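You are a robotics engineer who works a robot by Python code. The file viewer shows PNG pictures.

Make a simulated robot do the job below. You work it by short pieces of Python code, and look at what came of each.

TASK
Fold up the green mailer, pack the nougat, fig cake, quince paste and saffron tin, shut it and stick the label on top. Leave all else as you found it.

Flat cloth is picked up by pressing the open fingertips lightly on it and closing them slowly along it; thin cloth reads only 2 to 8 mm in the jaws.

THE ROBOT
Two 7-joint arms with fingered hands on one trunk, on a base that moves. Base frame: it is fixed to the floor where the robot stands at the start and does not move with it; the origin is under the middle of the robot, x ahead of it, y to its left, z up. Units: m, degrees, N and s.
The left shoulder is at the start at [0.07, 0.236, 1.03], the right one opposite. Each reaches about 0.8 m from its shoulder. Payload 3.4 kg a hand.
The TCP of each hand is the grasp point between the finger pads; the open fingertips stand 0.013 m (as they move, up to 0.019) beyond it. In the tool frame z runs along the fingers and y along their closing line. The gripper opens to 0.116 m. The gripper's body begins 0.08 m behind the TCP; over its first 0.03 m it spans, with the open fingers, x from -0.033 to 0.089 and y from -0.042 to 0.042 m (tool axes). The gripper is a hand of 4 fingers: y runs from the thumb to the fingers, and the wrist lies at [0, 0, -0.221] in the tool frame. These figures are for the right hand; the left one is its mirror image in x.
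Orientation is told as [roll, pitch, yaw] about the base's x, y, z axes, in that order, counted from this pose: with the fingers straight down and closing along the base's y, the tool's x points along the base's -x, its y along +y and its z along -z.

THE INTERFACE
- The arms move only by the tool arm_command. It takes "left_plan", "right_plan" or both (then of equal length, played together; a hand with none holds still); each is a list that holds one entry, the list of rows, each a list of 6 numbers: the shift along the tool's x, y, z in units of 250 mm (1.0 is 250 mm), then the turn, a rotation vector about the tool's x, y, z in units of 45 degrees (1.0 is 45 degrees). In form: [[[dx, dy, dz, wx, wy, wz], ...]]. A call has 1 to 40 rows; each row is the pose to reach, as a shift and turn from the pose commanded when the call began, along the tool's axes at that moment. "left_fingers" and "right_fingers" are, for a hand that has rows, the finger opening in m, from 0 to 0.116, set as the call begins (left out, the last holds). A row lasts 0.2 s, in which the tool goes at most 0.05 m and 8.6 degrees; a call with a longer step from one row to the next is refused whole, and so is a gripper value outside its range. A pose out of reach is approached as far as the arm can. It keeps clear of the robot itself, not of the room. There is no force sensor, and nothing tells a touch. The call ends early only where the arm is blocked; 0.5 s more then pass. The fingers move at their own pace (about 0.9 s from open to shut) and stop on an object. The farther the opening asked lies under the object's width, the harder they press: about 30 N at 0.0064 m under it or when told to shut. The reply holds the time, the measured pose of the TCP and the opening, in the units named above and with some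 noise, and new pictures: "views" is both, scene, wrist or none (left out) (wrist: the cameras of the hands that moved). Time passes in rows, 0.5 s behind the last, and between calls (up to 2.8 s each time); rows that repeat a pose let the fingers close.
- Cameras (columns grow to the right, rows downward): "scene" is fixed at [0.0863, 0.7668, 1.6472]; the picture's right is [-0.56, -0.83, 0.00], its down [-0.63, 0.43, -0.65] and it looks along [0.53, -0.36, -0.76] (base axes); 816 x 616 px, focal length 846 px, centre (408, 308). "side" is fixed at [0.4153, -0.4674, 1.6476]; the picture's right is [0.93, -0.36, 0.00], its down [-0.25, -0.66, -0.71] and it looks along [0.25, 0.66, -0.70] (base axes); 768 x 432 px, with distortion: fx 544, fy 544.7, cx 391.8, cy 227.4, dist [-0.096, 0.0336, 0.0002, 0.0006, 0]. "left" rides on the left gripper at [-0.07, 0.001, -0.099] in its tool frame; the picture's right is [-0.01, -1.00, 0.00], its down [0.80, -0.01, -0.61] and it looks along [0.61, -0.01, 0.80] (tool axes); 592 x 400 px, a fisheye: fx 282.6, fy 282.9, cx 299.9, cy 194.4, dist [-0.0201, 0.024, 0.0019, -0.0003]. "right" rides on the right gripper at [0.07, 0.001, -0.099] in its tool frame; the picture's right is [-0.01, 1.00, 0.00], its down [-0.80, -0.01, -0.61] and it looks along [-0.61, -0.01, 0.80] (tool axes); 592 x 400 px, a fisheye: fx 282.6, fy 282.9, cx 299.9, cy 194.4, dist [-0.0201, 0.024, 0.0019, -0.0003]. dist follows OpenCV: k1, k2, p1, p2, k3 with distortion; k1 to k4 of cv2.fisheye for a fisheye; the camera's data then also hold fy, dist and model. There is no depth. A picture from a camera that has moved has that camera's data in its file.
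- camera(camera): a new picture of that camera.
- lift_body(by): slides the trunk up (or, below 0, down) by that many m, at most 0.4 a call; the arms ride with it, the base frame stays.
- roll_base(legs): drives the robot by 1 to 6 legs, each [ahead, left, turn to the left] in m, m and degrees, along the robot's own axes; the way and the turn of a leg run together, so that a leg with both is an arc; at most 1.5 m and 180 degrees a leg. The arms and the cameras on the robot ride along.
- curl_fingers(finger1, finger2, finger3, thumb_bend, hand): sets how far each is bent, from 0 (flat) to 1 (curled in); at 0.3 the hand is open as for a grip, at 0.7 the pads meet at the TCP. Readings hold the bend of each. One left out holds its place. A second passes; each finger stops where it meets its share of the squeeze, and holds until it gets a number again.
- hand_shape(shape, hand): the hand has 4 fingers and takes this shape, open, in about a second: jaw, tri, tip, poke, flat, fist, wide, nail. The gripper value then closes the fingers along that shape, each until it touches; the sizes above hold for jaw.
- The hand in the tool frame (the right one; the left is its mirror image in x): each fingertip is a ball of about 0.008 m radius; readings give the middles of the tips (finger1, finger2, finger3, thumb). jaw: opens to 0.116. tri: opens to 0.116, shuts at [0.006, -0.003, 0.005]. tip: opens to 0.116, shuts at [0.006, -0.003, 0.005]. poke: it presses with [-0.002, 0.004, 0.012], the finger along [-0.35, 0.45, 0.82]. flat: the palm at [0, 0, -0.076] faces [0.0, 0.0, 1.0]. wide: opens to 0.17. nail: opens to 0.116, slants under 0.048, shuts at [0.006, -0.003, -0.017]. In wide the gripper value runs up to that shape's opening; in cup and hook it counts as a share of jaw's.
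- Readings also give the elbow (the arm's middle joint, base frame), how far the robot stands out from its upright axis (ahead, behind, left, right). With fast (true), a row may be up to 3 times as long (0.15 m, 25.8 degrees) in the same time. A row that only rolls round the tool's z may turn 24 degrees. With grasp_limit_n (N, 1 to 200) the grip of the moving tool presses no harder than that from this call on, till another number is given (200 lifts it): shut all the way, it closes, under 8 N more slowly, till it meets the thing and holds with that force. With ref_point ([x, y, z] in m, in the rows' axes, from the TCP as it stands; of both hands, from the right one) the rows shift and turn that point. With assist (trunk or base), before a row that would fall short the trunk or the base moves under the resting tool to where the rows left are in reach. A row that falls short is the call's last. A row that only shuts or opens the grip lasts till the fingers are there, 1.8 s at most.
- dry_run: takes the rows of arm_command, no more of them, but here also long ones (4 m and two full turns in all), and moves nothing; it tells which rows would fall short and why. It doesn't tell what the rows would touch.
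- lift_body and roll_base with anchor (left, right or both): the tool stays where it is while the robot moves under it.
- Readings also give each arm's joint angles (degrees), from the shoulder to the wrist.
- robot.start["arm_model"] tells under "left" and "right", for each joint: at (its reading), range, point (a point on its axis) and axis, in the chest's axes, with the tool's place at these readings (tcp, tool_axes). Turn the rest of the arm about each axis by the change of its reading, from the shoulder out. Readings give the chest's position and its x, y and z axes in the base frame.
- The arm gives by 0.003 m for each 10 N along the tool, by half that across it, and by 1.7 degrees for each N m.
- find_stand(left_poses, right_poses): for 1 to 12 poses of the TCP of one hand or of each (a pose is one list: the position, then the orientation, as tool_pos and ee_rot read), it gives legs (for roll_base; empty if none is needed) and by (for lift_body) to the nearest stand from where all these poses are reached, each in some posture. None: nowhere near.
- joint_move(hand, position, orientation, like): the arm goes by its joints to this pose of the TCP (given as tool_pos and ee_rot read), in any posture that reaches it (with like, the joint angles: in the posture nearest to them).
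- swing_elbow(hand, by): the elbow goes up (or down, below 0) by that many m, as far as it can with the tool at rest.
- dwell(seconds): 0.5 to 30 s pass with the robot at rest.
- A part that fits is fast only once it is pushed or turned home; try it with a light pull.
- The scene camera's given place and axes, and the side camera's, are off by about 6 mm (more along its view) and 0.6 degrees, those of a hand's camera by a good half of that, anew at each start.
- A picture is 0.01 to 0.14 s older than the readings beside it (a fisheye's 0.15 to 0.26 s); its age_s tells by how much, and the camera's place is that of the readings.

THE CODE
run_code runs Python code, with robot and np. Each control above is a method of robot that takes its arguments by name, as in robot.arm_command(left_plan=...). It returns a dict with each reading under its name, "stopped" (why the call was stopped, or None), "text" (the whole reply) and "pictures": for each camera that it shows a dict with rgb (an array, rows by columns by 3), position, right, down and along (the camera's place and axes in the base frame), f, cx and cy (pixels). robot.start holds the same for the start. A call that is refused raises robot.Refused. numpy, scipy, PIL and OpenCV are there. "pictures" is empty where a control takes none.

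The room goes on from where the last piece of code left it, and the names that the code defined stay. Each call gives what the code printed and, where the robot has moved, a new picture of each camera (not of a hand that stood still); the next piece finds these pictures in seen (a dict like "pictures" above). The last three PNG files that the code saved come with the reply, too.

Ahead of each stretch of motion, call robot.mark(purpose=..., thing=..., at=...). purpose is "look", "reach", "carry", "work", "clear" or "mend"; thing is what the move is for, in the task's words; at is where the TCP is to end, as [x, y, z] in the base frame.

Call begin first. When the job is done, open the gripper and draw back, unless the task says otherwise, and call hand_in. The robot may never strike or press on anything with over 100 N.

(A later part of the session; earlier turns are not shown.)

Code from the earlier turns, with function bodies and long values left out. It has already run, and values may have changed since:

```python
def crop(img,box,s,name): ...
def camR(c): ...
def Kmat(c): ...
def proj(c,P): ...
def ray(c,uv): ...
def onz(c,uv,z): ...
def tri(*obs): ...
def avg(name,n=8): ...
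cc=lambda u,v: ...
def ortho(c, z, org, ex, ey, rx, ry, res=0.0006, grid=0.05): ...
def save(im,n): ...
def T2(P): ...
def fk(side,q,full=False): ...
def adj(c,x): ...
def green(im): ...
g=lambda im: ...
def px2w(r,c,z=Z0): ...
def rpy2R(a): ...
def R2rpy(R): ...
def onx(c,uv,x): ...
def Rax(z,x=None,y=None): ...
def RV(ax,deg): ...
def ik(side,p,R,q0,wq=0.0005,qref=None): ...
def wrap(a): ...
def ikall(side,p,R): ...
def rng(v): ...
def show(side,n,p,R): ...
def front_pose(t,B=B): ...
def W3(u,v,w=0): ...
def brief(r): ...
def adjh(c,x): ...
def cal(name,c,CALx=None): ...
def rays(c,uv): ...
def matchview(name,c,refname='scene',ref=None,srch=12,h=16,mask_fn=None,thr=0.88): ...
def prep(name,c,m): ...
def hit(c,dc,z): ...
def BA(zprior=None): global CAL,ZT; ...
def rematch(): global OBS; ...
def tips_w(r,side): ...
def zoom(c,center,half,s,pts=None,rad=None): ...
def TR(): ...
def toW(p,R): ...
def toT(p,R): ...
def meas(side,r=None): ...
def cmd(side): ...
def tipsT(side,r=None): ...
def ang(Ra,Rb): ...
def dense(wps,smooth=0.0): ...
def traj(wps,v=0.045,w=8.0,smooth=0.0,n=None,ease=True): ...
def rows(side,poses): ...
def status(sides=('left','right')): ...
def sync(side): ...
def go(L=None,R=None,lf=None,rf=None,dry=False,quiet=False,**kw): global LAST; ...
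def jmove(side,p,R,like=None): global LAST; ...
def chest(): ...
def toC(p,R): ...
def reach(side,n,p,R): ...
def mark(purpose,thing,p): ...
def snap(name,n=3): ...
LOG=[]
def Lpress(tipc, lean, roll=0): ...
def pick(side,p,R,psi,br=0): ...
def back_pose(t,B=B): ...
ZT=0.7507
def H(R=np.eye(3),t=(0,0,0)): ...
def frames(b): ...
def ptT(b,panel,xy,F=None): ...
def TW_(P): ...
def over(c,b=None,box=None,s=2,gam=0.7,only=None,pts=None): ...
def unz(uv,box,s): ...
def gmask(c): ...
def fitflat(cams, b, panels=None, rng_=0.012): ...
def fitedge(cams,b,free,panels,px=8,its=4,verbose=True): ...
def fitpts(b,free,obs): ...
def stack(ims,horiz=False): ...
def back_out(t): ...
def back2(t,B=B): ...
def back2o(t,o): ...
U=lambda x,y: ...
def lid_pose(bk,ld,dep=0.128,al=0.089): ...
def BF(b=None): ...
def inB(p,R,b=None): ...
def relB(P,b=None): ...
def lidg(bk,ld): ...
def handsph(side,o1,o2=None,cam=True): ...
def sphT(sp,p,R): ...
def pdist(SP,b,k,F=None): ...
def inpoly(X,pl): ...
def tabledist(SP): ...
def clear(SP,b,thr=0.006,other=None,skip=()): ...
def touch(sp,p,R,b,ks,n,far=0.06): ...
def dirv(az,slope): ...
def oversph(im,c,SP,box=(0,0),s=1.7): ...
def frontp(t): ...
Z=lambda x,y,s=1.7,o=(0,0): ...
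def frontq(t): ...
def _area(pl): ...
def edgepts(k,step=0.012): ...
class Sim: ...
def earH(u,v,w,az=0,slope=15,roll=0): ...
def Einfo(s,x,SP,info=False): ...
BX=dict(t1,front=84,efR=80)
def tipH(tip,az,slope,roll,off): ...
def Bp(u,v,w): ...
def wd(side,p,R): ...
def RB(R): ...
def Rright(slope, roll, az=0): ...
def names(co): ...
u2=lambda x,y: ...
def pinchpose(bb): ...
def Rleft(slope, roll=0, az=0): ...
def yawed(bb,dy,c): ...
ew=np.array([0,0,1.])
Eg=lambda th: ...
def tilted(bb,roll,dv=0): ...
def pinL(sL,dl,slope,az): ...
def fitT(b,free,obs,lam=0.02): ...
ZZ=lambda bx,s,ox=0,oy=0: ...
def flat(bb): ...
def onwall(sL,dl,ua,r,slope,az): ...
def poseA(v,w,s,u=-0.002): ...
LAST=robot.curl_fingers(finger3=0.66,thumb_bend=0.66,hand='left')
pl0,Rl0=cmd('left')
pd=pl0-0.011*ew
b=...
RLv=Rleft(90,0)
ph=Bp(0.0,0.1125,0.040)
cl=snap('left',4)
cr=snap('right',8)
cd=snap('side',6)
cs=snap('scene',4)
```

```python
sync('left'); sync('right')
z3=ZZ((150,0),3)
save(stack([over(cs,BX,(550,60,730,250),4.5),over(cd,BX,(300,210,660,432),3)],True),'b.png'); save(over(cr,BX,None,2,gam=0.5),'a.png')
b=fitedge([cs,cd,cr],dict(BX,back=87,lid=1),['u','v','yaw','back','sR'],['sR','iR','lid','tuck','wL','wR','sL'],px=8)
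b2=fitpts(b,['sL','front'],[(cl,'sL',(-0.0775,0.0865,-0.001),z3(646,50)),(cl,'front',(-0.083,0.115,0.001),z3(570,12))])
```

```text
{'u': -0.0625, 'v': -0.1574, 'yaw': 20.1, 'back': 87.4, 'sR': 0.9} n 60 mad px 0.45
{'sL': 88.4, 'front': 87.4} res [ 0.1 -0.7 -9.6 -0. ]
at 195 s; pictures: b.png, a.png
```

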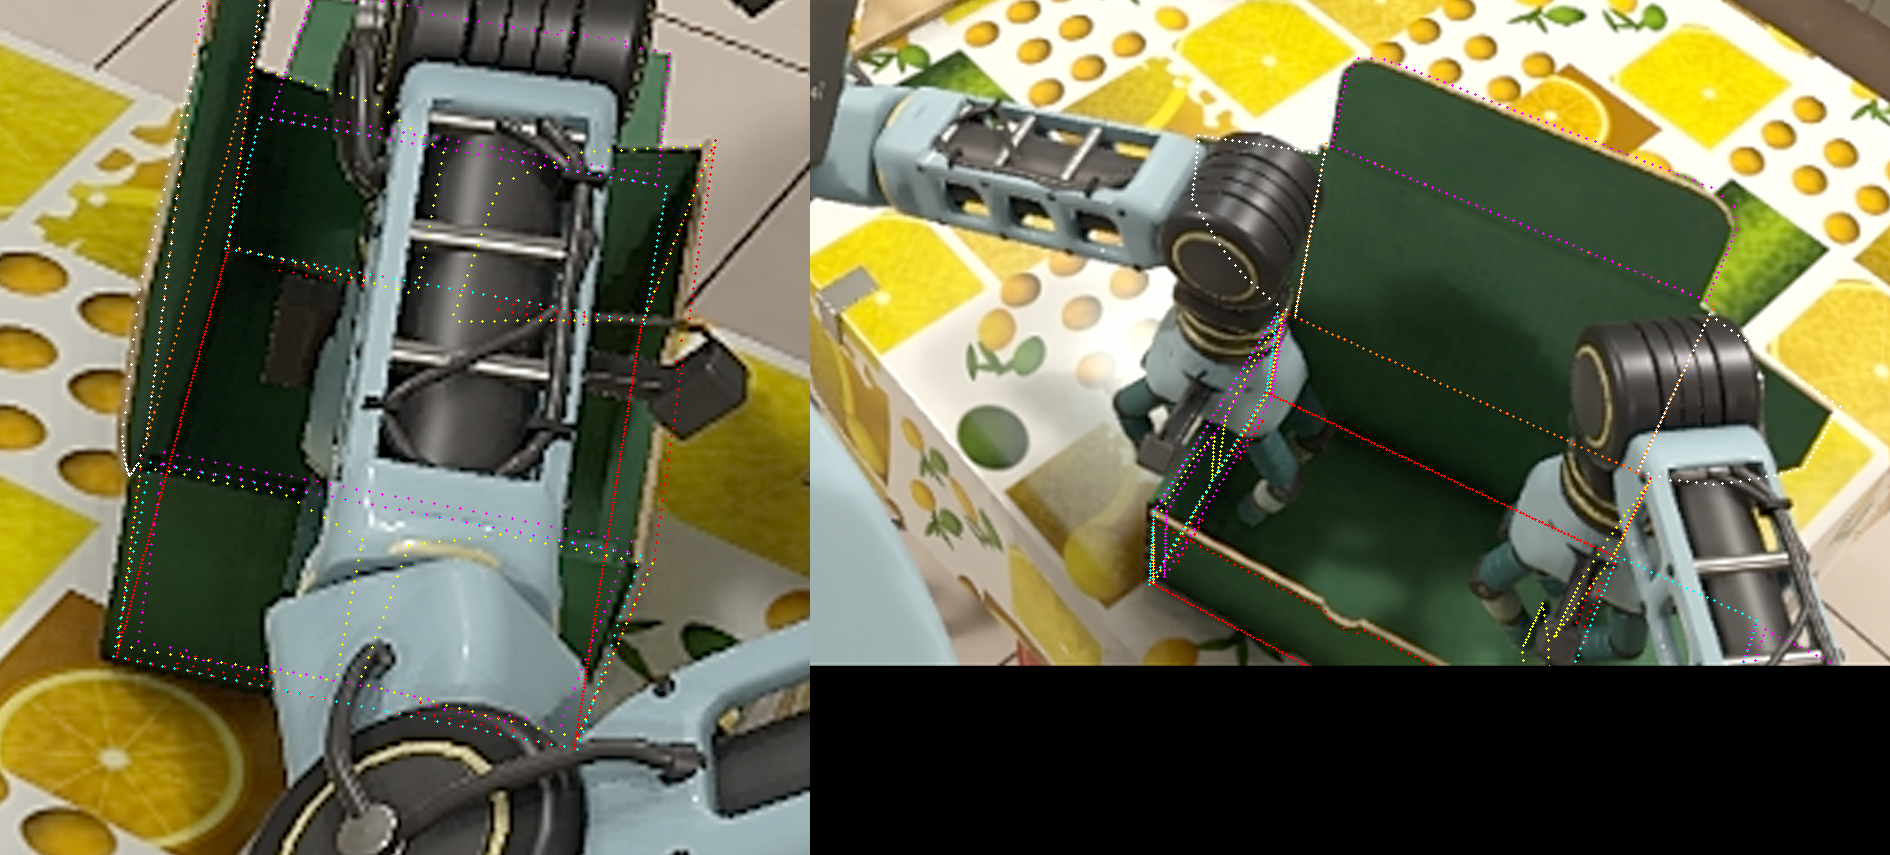

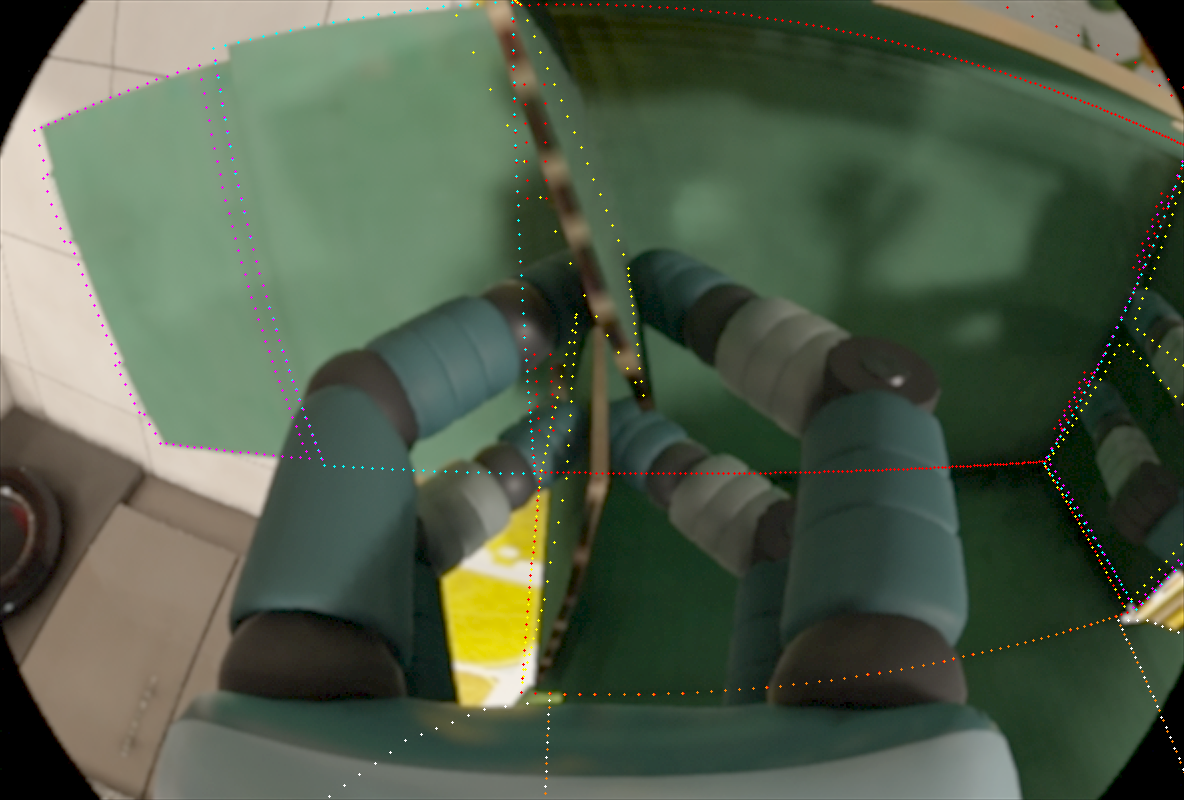

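```python
BX.update({k:b2[k] for k in('u','v','yaw','back','sR','sL','front')}); BX.update(lid=1); ev=RB(np.eye(3))[:,1]; eu=RB(np.eye(3))[:,0]
RLv=Rleft(90,0); pL=Bp(0.0,0.1152,0.040); pr0,Rr0=cmd('right'); pr1=pr0+0.062*ew-0.012*ev
mark('clear','green mailer (right ears)',pr1)
go(L=traj([cmd('left'),(pL,RLv)],n=3,ease=False),R=[(pr0,Rr0),(pr0+0.003*ew-0.004*ev,Rr0)]+traj([(pr0+0.003*ew-0.004*ev,Rr0),(pr1,Rr0)],n=3,ease=False),rf=0.05)
print(LAST['right_bend'],LAST['right_fingertips'])
cs=snap('scene',3); cd=snap('side',3); cl=snap('left',3); cr=snap('right',3)
b=fitedge([cs,cd,cr],dict(BX,back=83,front=83,lid=-1,efR=80,ebR=80),['u','v','yaw','back','sR'],['sR','iR','lid','tuck','wL','wR','sL'],px=10)
save(stack([over(cs,b,(550,60,730,250),4.5),over(cd,b,(300,210,660,432),3)],True),'b.png'); save(over(cr,b,None,2,gam=0.5),'a.png'); save(over(cl,b,None,2,gam=0.5),'c.png')
```

```text
L at [-0.1013 -0.0493  0.0408] err mm [ 0.7 -0.1  0.8] deg [-0.1 -0.1  0.2] w 0.0501 q [43, 27, -61, 108, 51, -104, -4]
R at [-0.0278 -0.2659  0.1116] err mm [-1.4 -0.2 -0.1] deg [-0.1 -0.   0. ] w 0.0494 q [62, 35, -63, 99, 68, -102, -57]
[0.53, 0.53, 0.53, 0.53] [[0.0195, 0.0333, 0.0039], [-0.0188, 0.033, 0.0046], [-0.0187, -0.033, 0.0058], [0.0187, -0.0327, 0.0057]]
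{'u': -0.0646, 'v': -0.1486, 'yaw': 19.2, 'back': 89.0, 'sR': 2.1} n 56 mad px 0.18
at 197 s; pictures: scene, right, left, side, b.png, a.png, c.png
```

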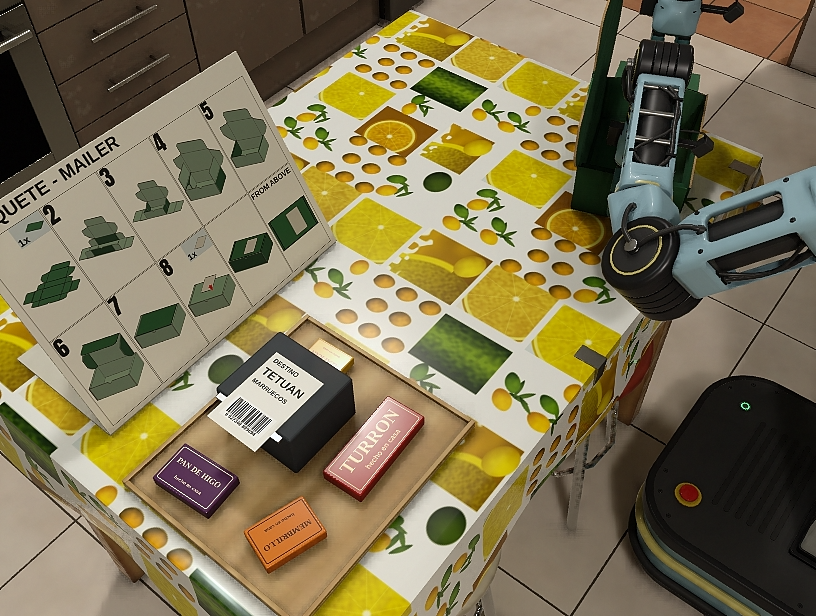

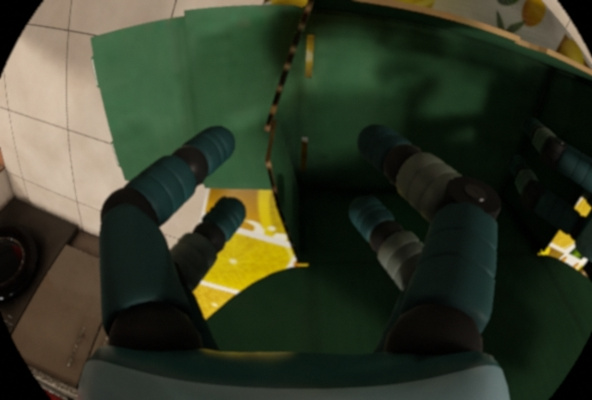

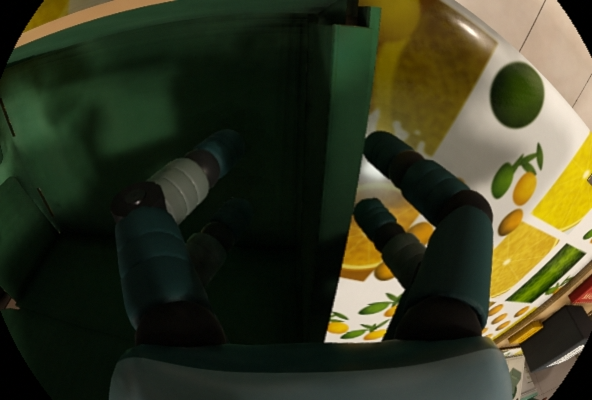

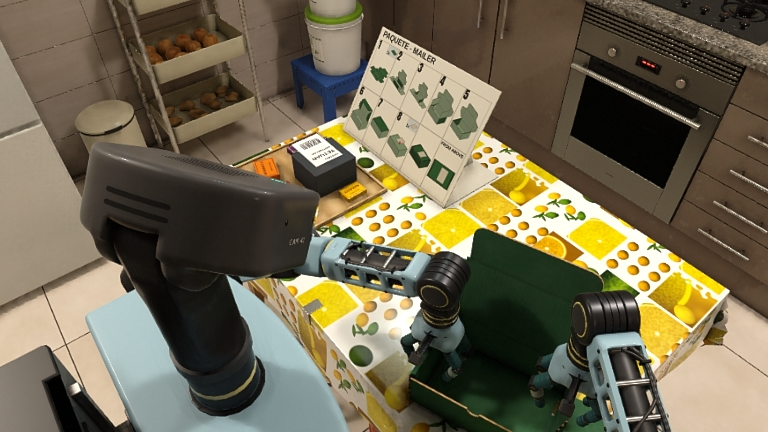

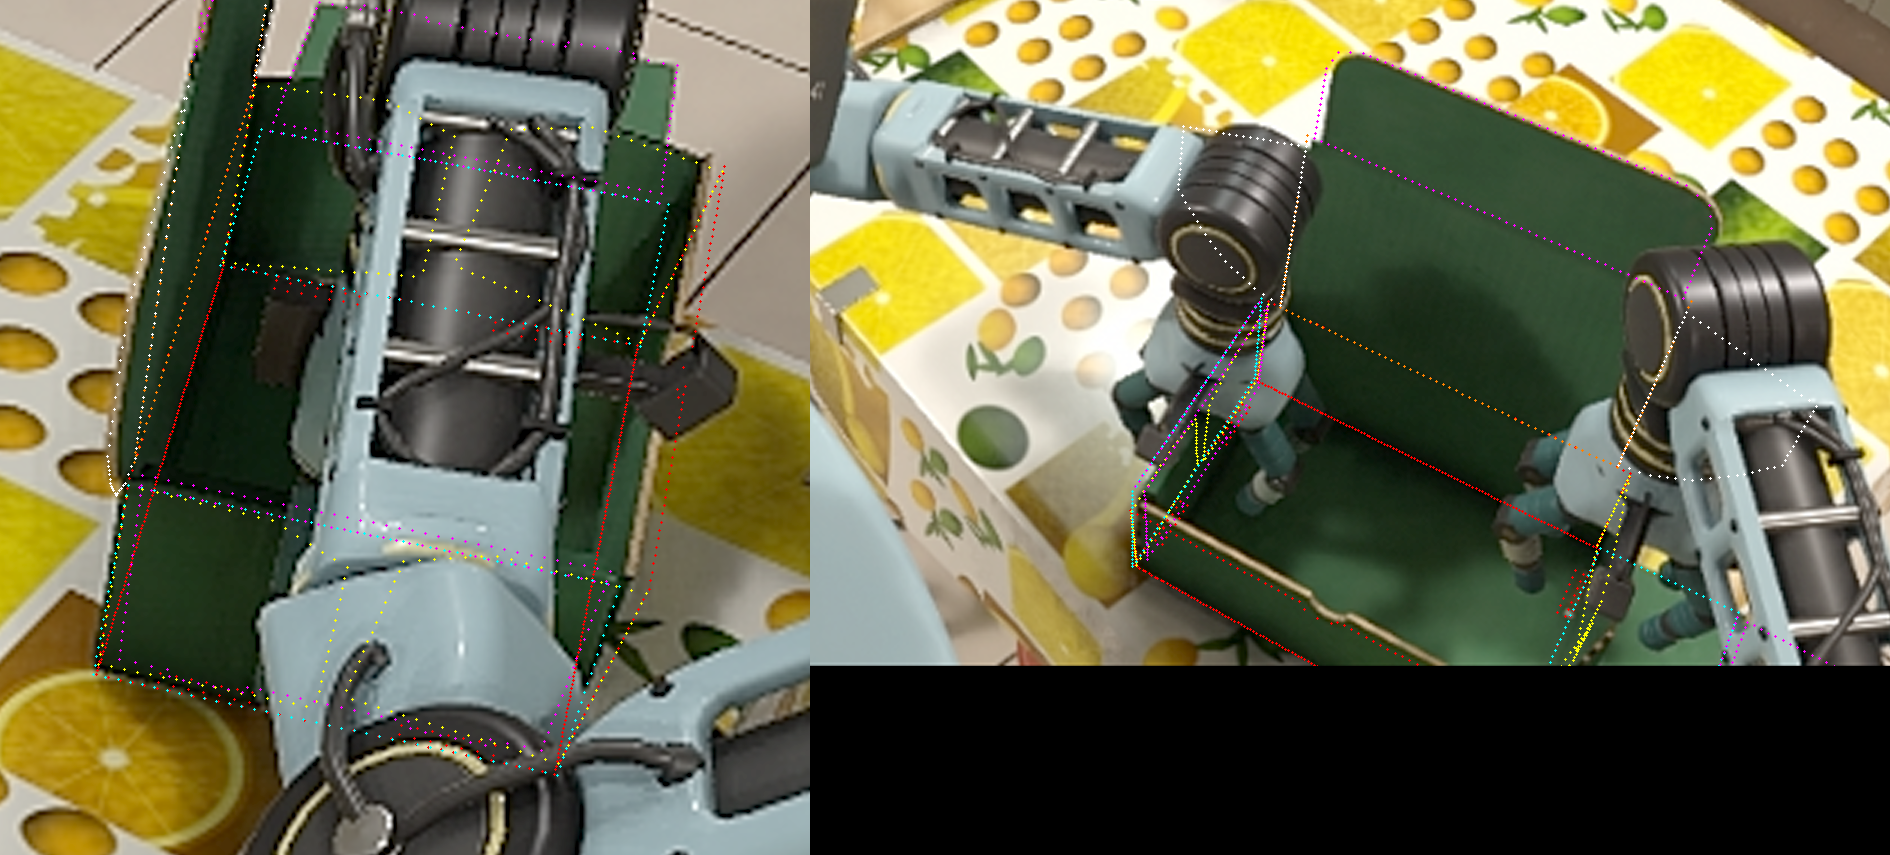

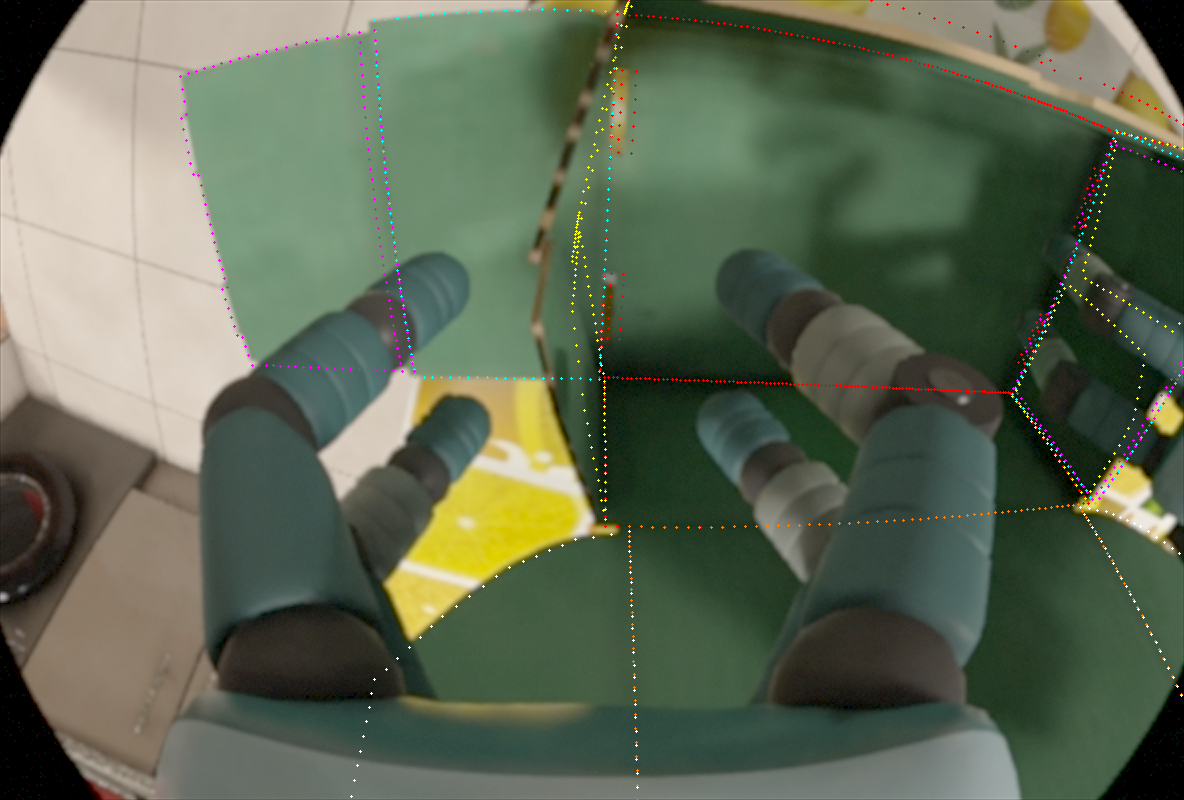

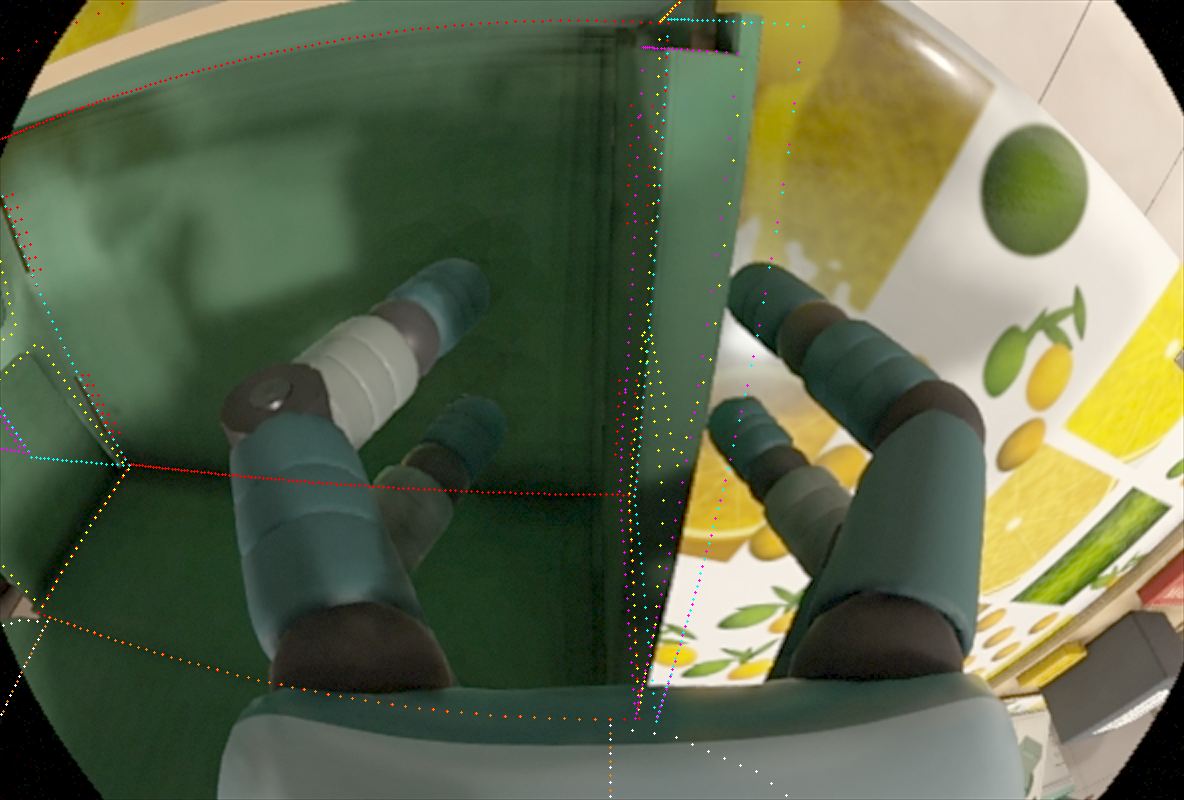

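```python
import inspect
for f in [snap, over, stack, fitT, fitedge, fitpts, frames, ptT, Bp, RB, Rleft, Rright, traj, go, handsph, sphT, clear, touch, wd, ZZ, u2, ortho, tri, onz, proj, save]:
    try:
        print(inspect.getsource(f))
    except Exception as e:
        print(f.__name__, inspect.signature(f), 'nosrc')
print(b); print(BX)
status()
```

```text
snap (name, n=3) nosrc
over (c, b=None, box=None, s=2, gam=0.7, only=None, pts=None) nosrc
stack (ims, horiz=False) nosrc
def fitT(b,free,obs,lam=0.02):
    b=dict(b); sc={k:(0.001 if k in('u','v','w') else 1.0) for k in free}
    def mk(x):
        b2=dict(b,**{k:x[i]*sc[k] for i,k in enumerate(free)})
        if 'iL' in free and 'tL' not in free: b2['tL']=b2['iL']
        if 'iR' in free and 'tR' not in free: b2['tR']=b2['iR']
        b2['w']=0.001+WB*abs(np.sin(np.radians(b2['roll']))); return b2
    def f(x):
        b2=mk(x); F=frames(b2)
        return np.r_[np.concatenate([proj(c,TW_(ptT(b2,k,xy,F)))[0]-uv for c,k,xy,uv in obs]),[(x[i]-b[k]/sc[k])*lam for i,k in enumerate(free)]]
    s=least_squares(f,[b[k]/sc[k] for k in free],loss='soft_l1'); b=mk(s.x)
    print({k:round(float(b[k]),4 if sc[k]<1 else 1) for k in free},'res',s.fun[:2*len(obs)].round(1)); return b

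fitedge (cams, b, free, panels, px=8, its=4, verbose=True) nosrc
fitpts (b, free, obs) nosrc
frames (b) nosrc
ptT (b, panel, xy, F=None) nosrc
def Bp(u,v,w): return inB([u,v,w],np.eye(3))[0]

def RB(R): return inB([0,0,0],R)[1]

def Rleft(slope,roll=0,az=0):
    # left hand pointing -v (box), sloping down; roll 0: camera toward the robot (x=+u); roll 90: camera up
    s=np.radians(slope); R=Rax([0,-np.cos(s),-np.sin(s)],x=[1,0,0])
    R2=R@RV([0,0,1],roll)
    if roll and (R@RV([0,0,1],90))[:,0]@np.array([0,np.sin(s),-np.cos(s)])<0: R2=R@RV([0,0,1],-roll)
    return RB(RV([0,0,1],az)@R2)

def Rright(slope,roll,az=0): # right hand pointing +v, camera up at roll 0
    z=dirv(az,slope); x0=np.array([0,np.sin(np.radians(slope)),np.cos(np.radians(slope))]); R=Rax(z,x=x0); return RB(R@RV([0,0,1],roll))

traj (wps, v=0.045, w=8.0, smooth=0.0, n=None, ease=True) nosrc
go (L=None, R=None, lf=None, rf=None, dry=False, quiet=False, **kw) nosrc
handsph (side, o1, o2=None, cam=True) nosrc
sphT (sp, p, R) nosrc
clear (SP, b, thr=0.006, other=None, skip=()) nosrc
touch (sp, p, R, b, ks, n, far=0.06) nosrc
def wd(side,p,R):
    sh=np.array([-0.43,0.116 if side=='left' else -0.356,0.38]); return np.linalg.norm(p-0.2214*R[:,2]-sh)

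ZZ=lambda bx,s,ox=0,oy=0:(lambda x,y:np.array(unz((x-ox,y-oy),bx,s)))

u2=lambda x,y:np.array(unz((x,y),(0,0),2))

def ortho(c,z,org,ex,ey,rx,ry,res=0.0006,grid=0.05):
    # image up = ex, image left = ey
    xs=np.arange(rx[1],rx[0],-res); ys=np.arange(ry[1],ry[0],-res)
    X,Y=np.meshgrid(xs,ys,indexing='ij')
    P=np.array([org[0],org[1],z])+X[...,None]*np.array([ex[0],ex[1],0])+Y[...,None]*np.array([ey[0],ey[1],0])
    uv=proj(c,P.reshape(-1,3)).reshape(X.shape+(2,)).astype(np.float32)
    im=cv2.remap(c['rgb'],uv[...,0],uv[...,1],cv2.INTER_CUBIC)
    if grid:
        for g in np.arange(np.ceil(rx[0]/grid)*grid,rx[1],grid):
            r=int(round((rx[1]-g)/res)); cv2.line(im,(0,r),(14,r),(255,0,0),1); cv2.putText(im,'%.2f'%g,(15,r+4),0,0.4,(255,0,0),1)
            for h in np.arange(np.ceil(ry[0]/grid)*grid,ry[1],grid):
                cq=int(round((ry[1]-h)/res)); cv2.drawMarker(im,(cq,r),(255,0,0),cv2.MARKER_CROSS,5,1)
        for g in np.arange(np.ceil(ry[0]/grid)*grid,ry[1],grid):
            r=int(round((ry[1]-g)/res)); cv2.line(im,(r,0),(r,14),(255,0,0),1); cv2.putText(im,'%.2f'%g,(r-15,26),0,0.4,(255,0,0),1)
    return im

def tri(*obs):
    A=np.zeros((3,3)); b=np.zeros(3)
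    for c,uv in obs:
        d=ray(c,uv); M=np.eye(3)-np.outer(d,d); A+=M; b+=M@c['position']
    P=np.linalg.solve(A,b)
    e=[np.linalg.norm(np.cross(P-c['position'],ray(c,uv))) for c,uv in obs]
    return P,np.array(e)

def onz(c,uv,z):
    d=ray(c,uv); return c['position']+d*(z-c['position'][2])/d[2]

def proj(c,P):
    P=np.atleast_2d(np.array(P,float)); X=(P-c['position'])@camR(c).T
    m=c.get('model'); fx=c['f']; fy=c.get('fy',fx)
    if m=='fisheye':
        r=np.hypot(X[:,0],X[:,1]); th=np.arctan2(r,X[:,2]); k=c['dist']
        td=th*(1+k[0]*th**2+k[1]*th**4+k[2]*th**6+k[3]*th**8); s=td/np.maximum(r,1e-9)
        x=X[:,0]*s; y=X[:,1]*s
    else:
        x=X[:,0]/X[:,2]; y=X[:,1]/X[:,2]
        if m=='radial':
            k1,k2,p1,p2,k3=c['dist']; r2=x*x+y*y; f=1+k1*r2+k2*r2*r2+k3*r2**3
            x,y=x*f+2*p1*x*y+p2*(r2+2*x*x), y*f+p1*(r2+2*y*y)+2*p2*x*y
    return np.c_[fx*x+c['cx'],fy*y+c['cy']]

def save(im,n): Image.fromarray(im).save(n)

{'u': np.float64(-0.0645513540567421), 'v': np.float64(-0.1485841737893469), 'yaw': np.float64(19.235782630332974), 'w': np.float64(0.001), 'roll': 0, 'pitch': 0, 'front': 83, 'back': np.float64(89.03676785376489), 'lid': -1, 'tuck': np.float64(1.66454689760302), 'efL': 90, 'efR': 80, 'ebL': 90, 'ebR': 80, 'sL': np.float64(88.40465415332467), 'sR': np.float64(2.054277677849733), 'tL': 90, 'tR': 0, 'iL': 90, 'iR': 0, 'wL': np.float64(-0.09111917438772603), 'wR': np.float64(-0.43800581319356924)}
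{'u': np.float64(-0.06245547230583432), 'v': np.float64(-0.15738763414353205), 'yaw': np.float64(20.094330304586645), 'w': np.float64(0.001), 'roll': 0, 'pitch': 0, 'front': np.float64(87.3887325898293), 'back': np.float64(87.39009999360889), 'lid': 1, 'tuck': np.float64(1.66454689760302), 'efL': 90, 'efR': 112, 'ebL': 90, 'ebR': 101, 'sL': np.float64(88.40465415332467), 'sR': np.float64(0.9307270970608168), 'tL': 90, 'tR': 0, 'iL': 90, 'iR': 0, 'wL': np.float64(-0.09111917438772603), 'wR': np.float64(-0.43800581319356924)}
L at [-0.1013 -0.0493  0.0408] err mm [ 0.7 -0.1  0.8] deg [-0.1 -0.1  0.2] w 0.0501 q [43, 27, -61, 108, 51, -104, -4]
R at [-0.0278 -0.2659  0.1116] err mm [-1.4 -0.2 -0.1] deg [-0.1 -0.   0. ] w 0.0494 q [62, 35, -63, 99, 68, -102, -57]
at 197 s; pictures: none, as the robot has not moved
```

```python
C={n:snap(n) for n in ['scene','side','left','right']}
b.update(efR=72,ebR=72,front=88)
save(stack([over(C['scene'],None,(300,100,816,616),1.6),over(C['side'],None,(150,60,550,432),2)],True),'a.png')
save(over(C['right'],b,None,2),'b.png'); save(over(C['left'],b,None,2),'c.png')
```

```text
at 197 s; pictures: a.png, b.png, c.png
```

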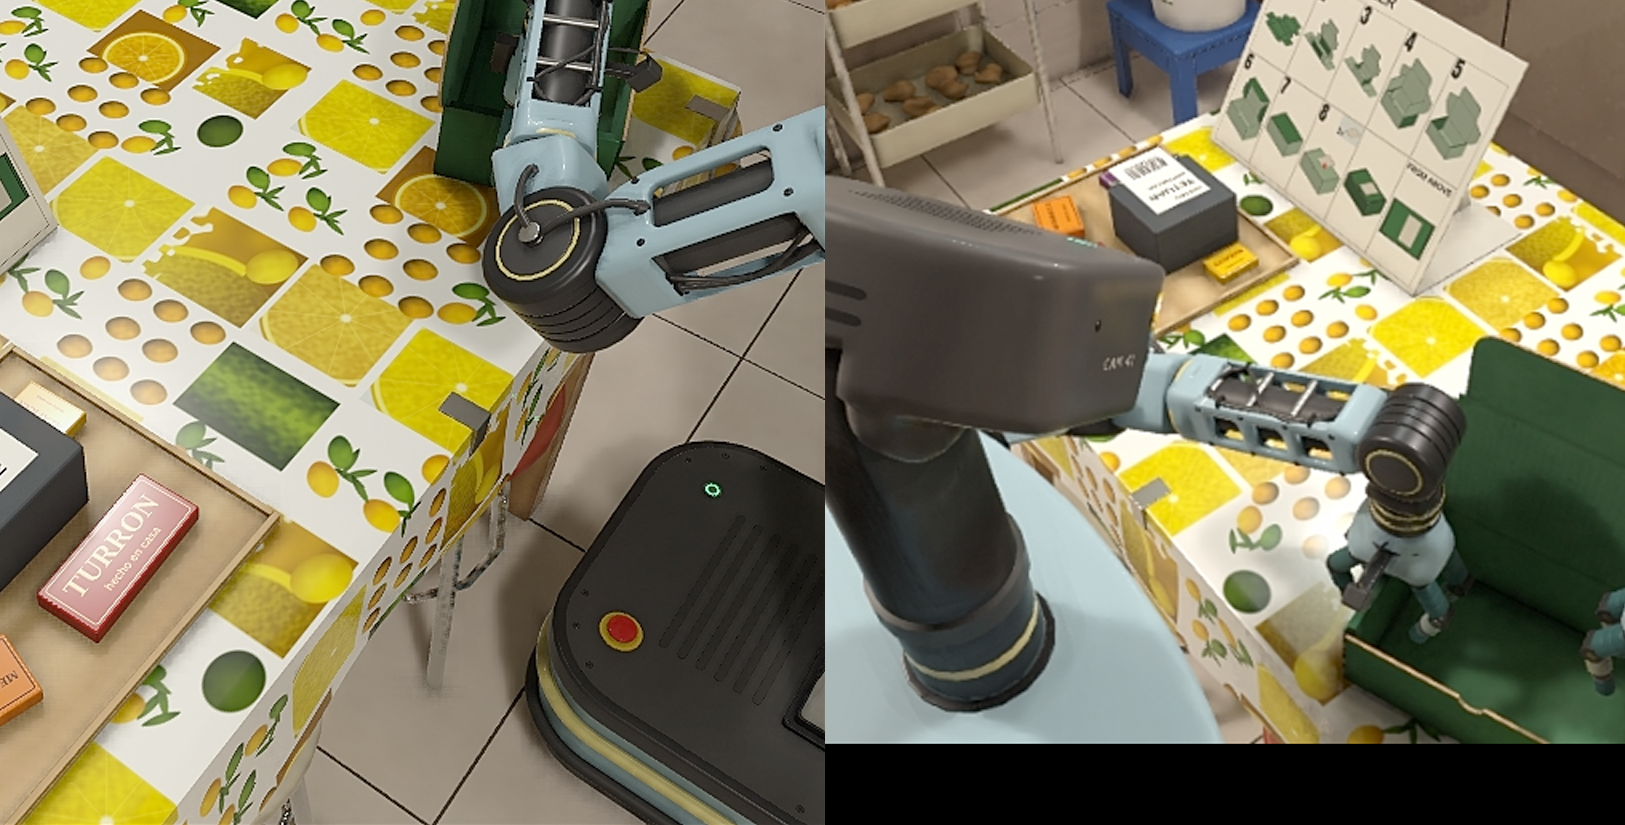

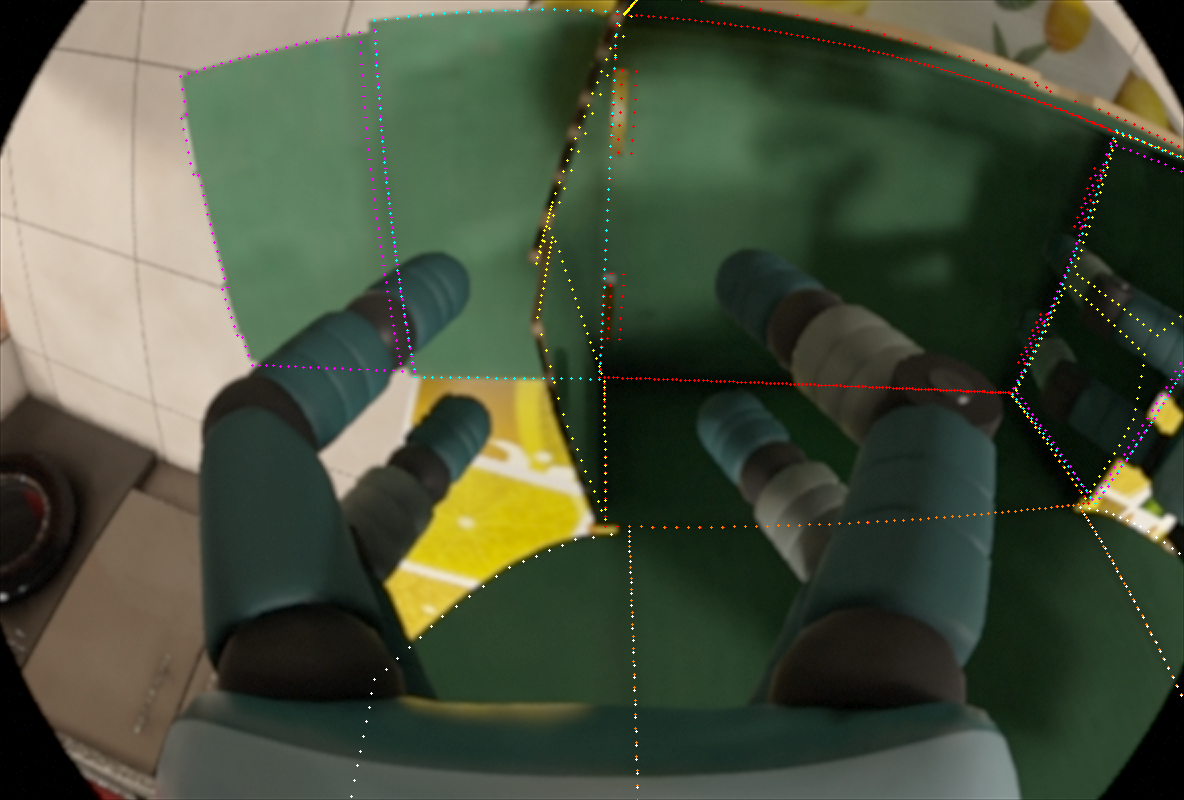

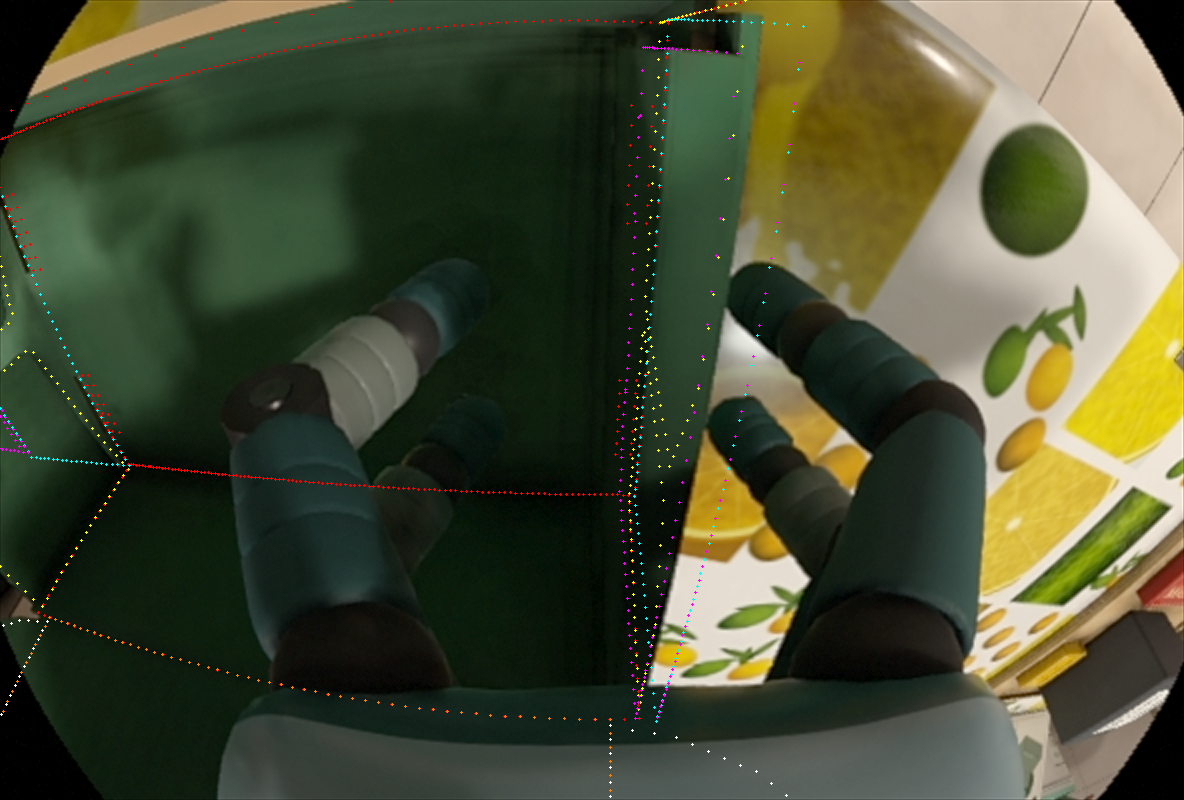

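```python
c=C['left']
def onw(c,uv,w): return T2(onz(c,uv,ZT+w))-[0,0,ZT]
pL,RL=meas('left')
for uv in [(667,60),(757,60),(660,400),(712,400),(650,680)]:
    P=onw(c,u2(*uv),0.087); print(uv,P.round(4),(RL.T@(P-pL)).round(4))
print('yaw L',np.degrees(np.arctan2(RL[1,0],RL[0,0])))
b=fitedge([C['right']],b,['u','v','yaw','sR'],['sR','iR'])
BXold=BX; BX=dict(b); eu=RB(np.eye(3))[:,0]; ev=RB(np.eye(3))[:,1]
print(relB(pL))
print(LAST['text'])
```

```text
(667, 60) [-0.1687 -0.0714  0.087 ] [-0.0708 -0.0026 -0.0463]
(757, 60) [-0.1721 -0.064   0.087 ] [-0.0714 -0.0106 -0.0463]
(660, 400) [-0.1339 -0.0572  0.087 ] [-0.0332 -0.0038 -0.0463]
(712, 400) [-0.136  -0.0513  0.087 ] [-0.0332 -0.0101 -0.0463]
(650, 680) [-0.06   -0.0253  0.087 ] [ 0.0471 -0.0082 -0.0461]
yaw L 20.274773501614217
{'u': -0.0645, 'v': -0.1486, 'yaw': 19.2, 'sR': 2.0} n 29 mad px 0.23
[-0.0021  0.1058  0.0408]
clock: 196.7
left_tool_pos: [0.6723, -0.0098, 0.7911]
left_ee_rot: [0.1, 0.1, -141.8]
left_gripper_width: 0.0501
left_shape: wide
left_bend: [0.53, 0.53, 0.53, 0.53]
left_fingertips: [[-0.0194, 0.0329, 0.0045], [0.0191, 0.0328, 0.005], [0.0196, -0.0326, 0.0053], [-0.0177, -0.0332, 0.0038]]
left_joint angles: [43.0, 26.9, -60.8, 108.5, 51.2, -104.4, -3.7]
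left_elbow: [0.4559, 0.1974, 0.954]
right_tool_pos: [0.8089, -0.1932, 0.8619]
right_ee_rot: [-0.1, 0.1, 40.1]
right_gripper_width: 0.0494
right_shape: jaw
right_bend: [0.53, 0.53, 0.53, 0.53]
right_fingertips: [[0.0195, 0.0333, 0.0039], [-0.0188, 0.033, 0.0046], [-0.0187, -0.033, 0.0058], [0.0187, -0.0327, 0.0057]]
right_joint angles: [61.7, 35.1, -63.1, 99.2, 68.3, -102.3, -56.6]
right_elbow: [0.6948, -0.4703, 1.0292]
left joints allow a turn about the tool's z of: [180.0, -180.0]
right joints allow a turn about the tool's z of: [230.0, -110.0]
trunk travel left (down, up): [-0.638, 0.302]
robot x, y, heading: [0.3127, -0.199, 17.4]
stands out: [0.529, 0.263, 0.406, 0.446]
chest position: [0.316, -0.1998, 1.1314]
chest axes: [[0.9549, 0.297, -0.0028], [-0.297, 0.9549, 0.0002], [0.0027, 0.0007, 1.0]]
at 197 s; pictures: none, as the robot has not moved
```

```python
pL,RL=cmd('left'); pR,RR=cmd('right')
pL1=pL+0.0064*ev
b1=dict(b,u=-0.078,v=-0.085,yaw=0.0)
def boxmove(b0,b1,p,R,t):
    F0=frames(b0)['base']; bt=dict(b0,**{k:b0[k]+t*(b1[k]-b0[k]) for k in('u','v','yaw')}); D=frames(bt)['base']@np.linalg.inv(F0)
    return D[:3,:3]@p+D[:3,3],D[:3,:3]@R,bt
def RrT(slope,yaw=0): # right hand pointing +v(T), camera toward robot
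    s=np.radians(slope); return RV([0,0,1],yaw)@Rax([0,np.cos(s),-np.sin(s)],x=[-1,0,0])
print(ang(RrT(90,20.1),RR))
wR=[(pR,RR),(np.array([-0.065,-0.36,0.105]),RrT(58,8)),(np.array([-0.078,-0.425,0.035]),RrT(18)),(np.array([-0.078,-0.412,0.004]),RrT(10))]
tR_=traj(wR,smooth=0.02); print(len(tR_))
nL=len(tR_)-4
tL_=[(pL1,RL)]*4+traj([boxmove(b,b1,pL1,RL,t)[:2] for t in np.linspace(0,1,6)],n=nL)
ts=np.r_[np.zeros(4),np.cumsum([.5]+[1]*(nL-2)+[.5])/(nL-1)]
spR=handsph('right',0.05); spL=handsph('left',0.01)
for (p,R),t,(pl,Rl) in zip(tR_,ts,tL_):
    print(p.round(3),round(wd('right',p,R),3),clear(sphT(spR,p,R),boxmove(b,b1,pL1,RL,t)[2],0.012,sphT(spL,pl,Rl)))
r=go(L=tL_,R=tR_,dry=True)
```

```text
2.077181742227081
12
[-0.031 -0.276  0.111] 0.411 {}
[-0.039 -0.296  0.11 ] 0.404 {}
[-0.047 -0.317  0.108] 0.401 {}
[-0.056 -0.337  0.107] 0.403 {}
[-0.063 -0.357  0.104] 0.409 {}
[-0.067 -0.371  0.093] 0.423 {}
[-0.07  -0.383  0.08 ] 0.442 {}
[-0.072 -0.395  0.067] 0.464 {}
[-0.074 -0.407  0.054] 0.489 {}
[-0.077 -0.419  0.04 ] 0.515 {}
[-0.078 -0.418  0.018] 0.544 {}
[-0.078 -0.412  0.004] 0.559 {}
every row is in reach
left fingertips at the last pose, as now bent (base frame): [[0.662, 0.032, 0.786], [0.698, 0.044, 0.787], [0.677, 0.107, 0.786], [0.642, 0.095, 0.786]]
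right fingertips at the last pose, as now bent (base frame): [[0.786, -0.345, 0.786], [0.822, -0.332, 0.786], [0.826, -0.343, 0.721], [0.789, -0.355, 0.721]]
at 197 s; pictures: scene, side
```

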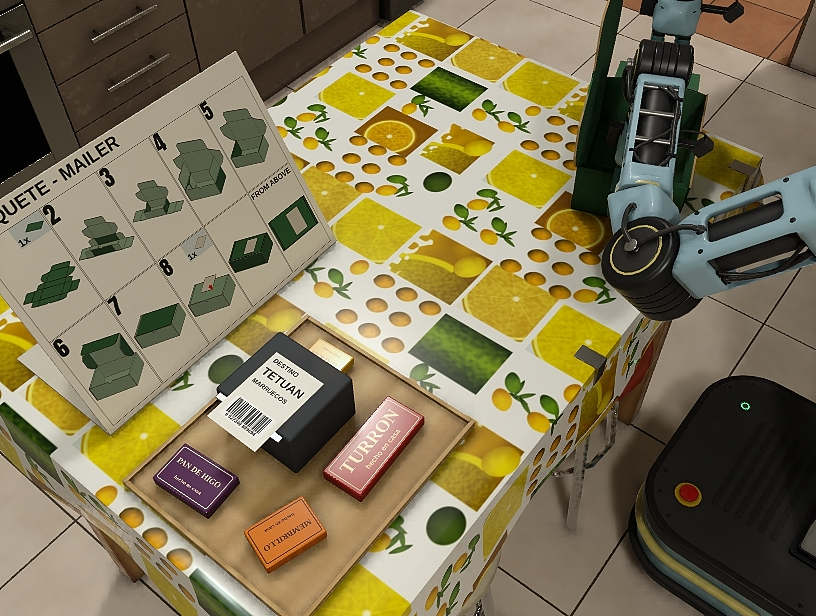

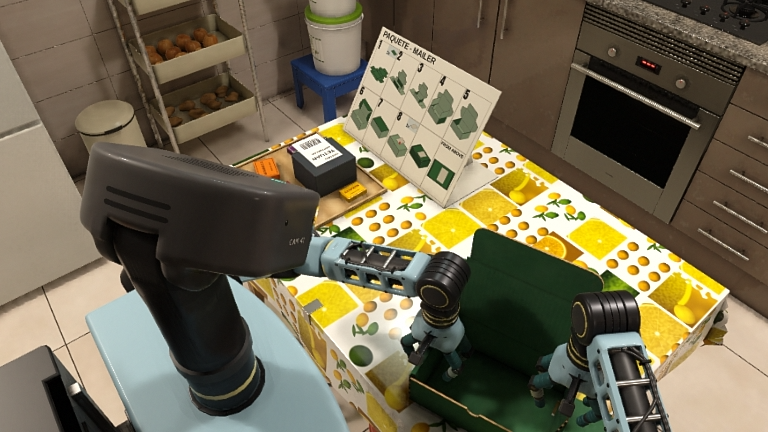

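```python
mark('carry','green mailer',tL_[-1][0])
go(L=tL_,R=tR_,lf=0.0)
C={n:snap(n) for n in ['scene','side','left','right']}
b=dict(b1)
save(over(C['side'],b,(300,160,700,432),3),'a.png')
save(over(C['right'],b,None,2),'b.png'); save(over(C['left'],b,None,2),'c.png')
```

```text
L at [-0.0795  0.0248  0.0412] err mm [ 1.3 -2.8  1.2] deg [ 0.  -0.2  0.2] w 0.0057 q [44, 40, -58, 110, 57, -99, -31]
R at [-0.0756 -0.4121  0.0051] err mm [ 2.4 -0.1  1.1] deg [-0.1 -0.3 -0. ] w 0.0494 q [28, 43, -36, 40, 134, -99, -122]
at 201 s; pictures: scene, right, left, side, a.png, b.png, c.png
```

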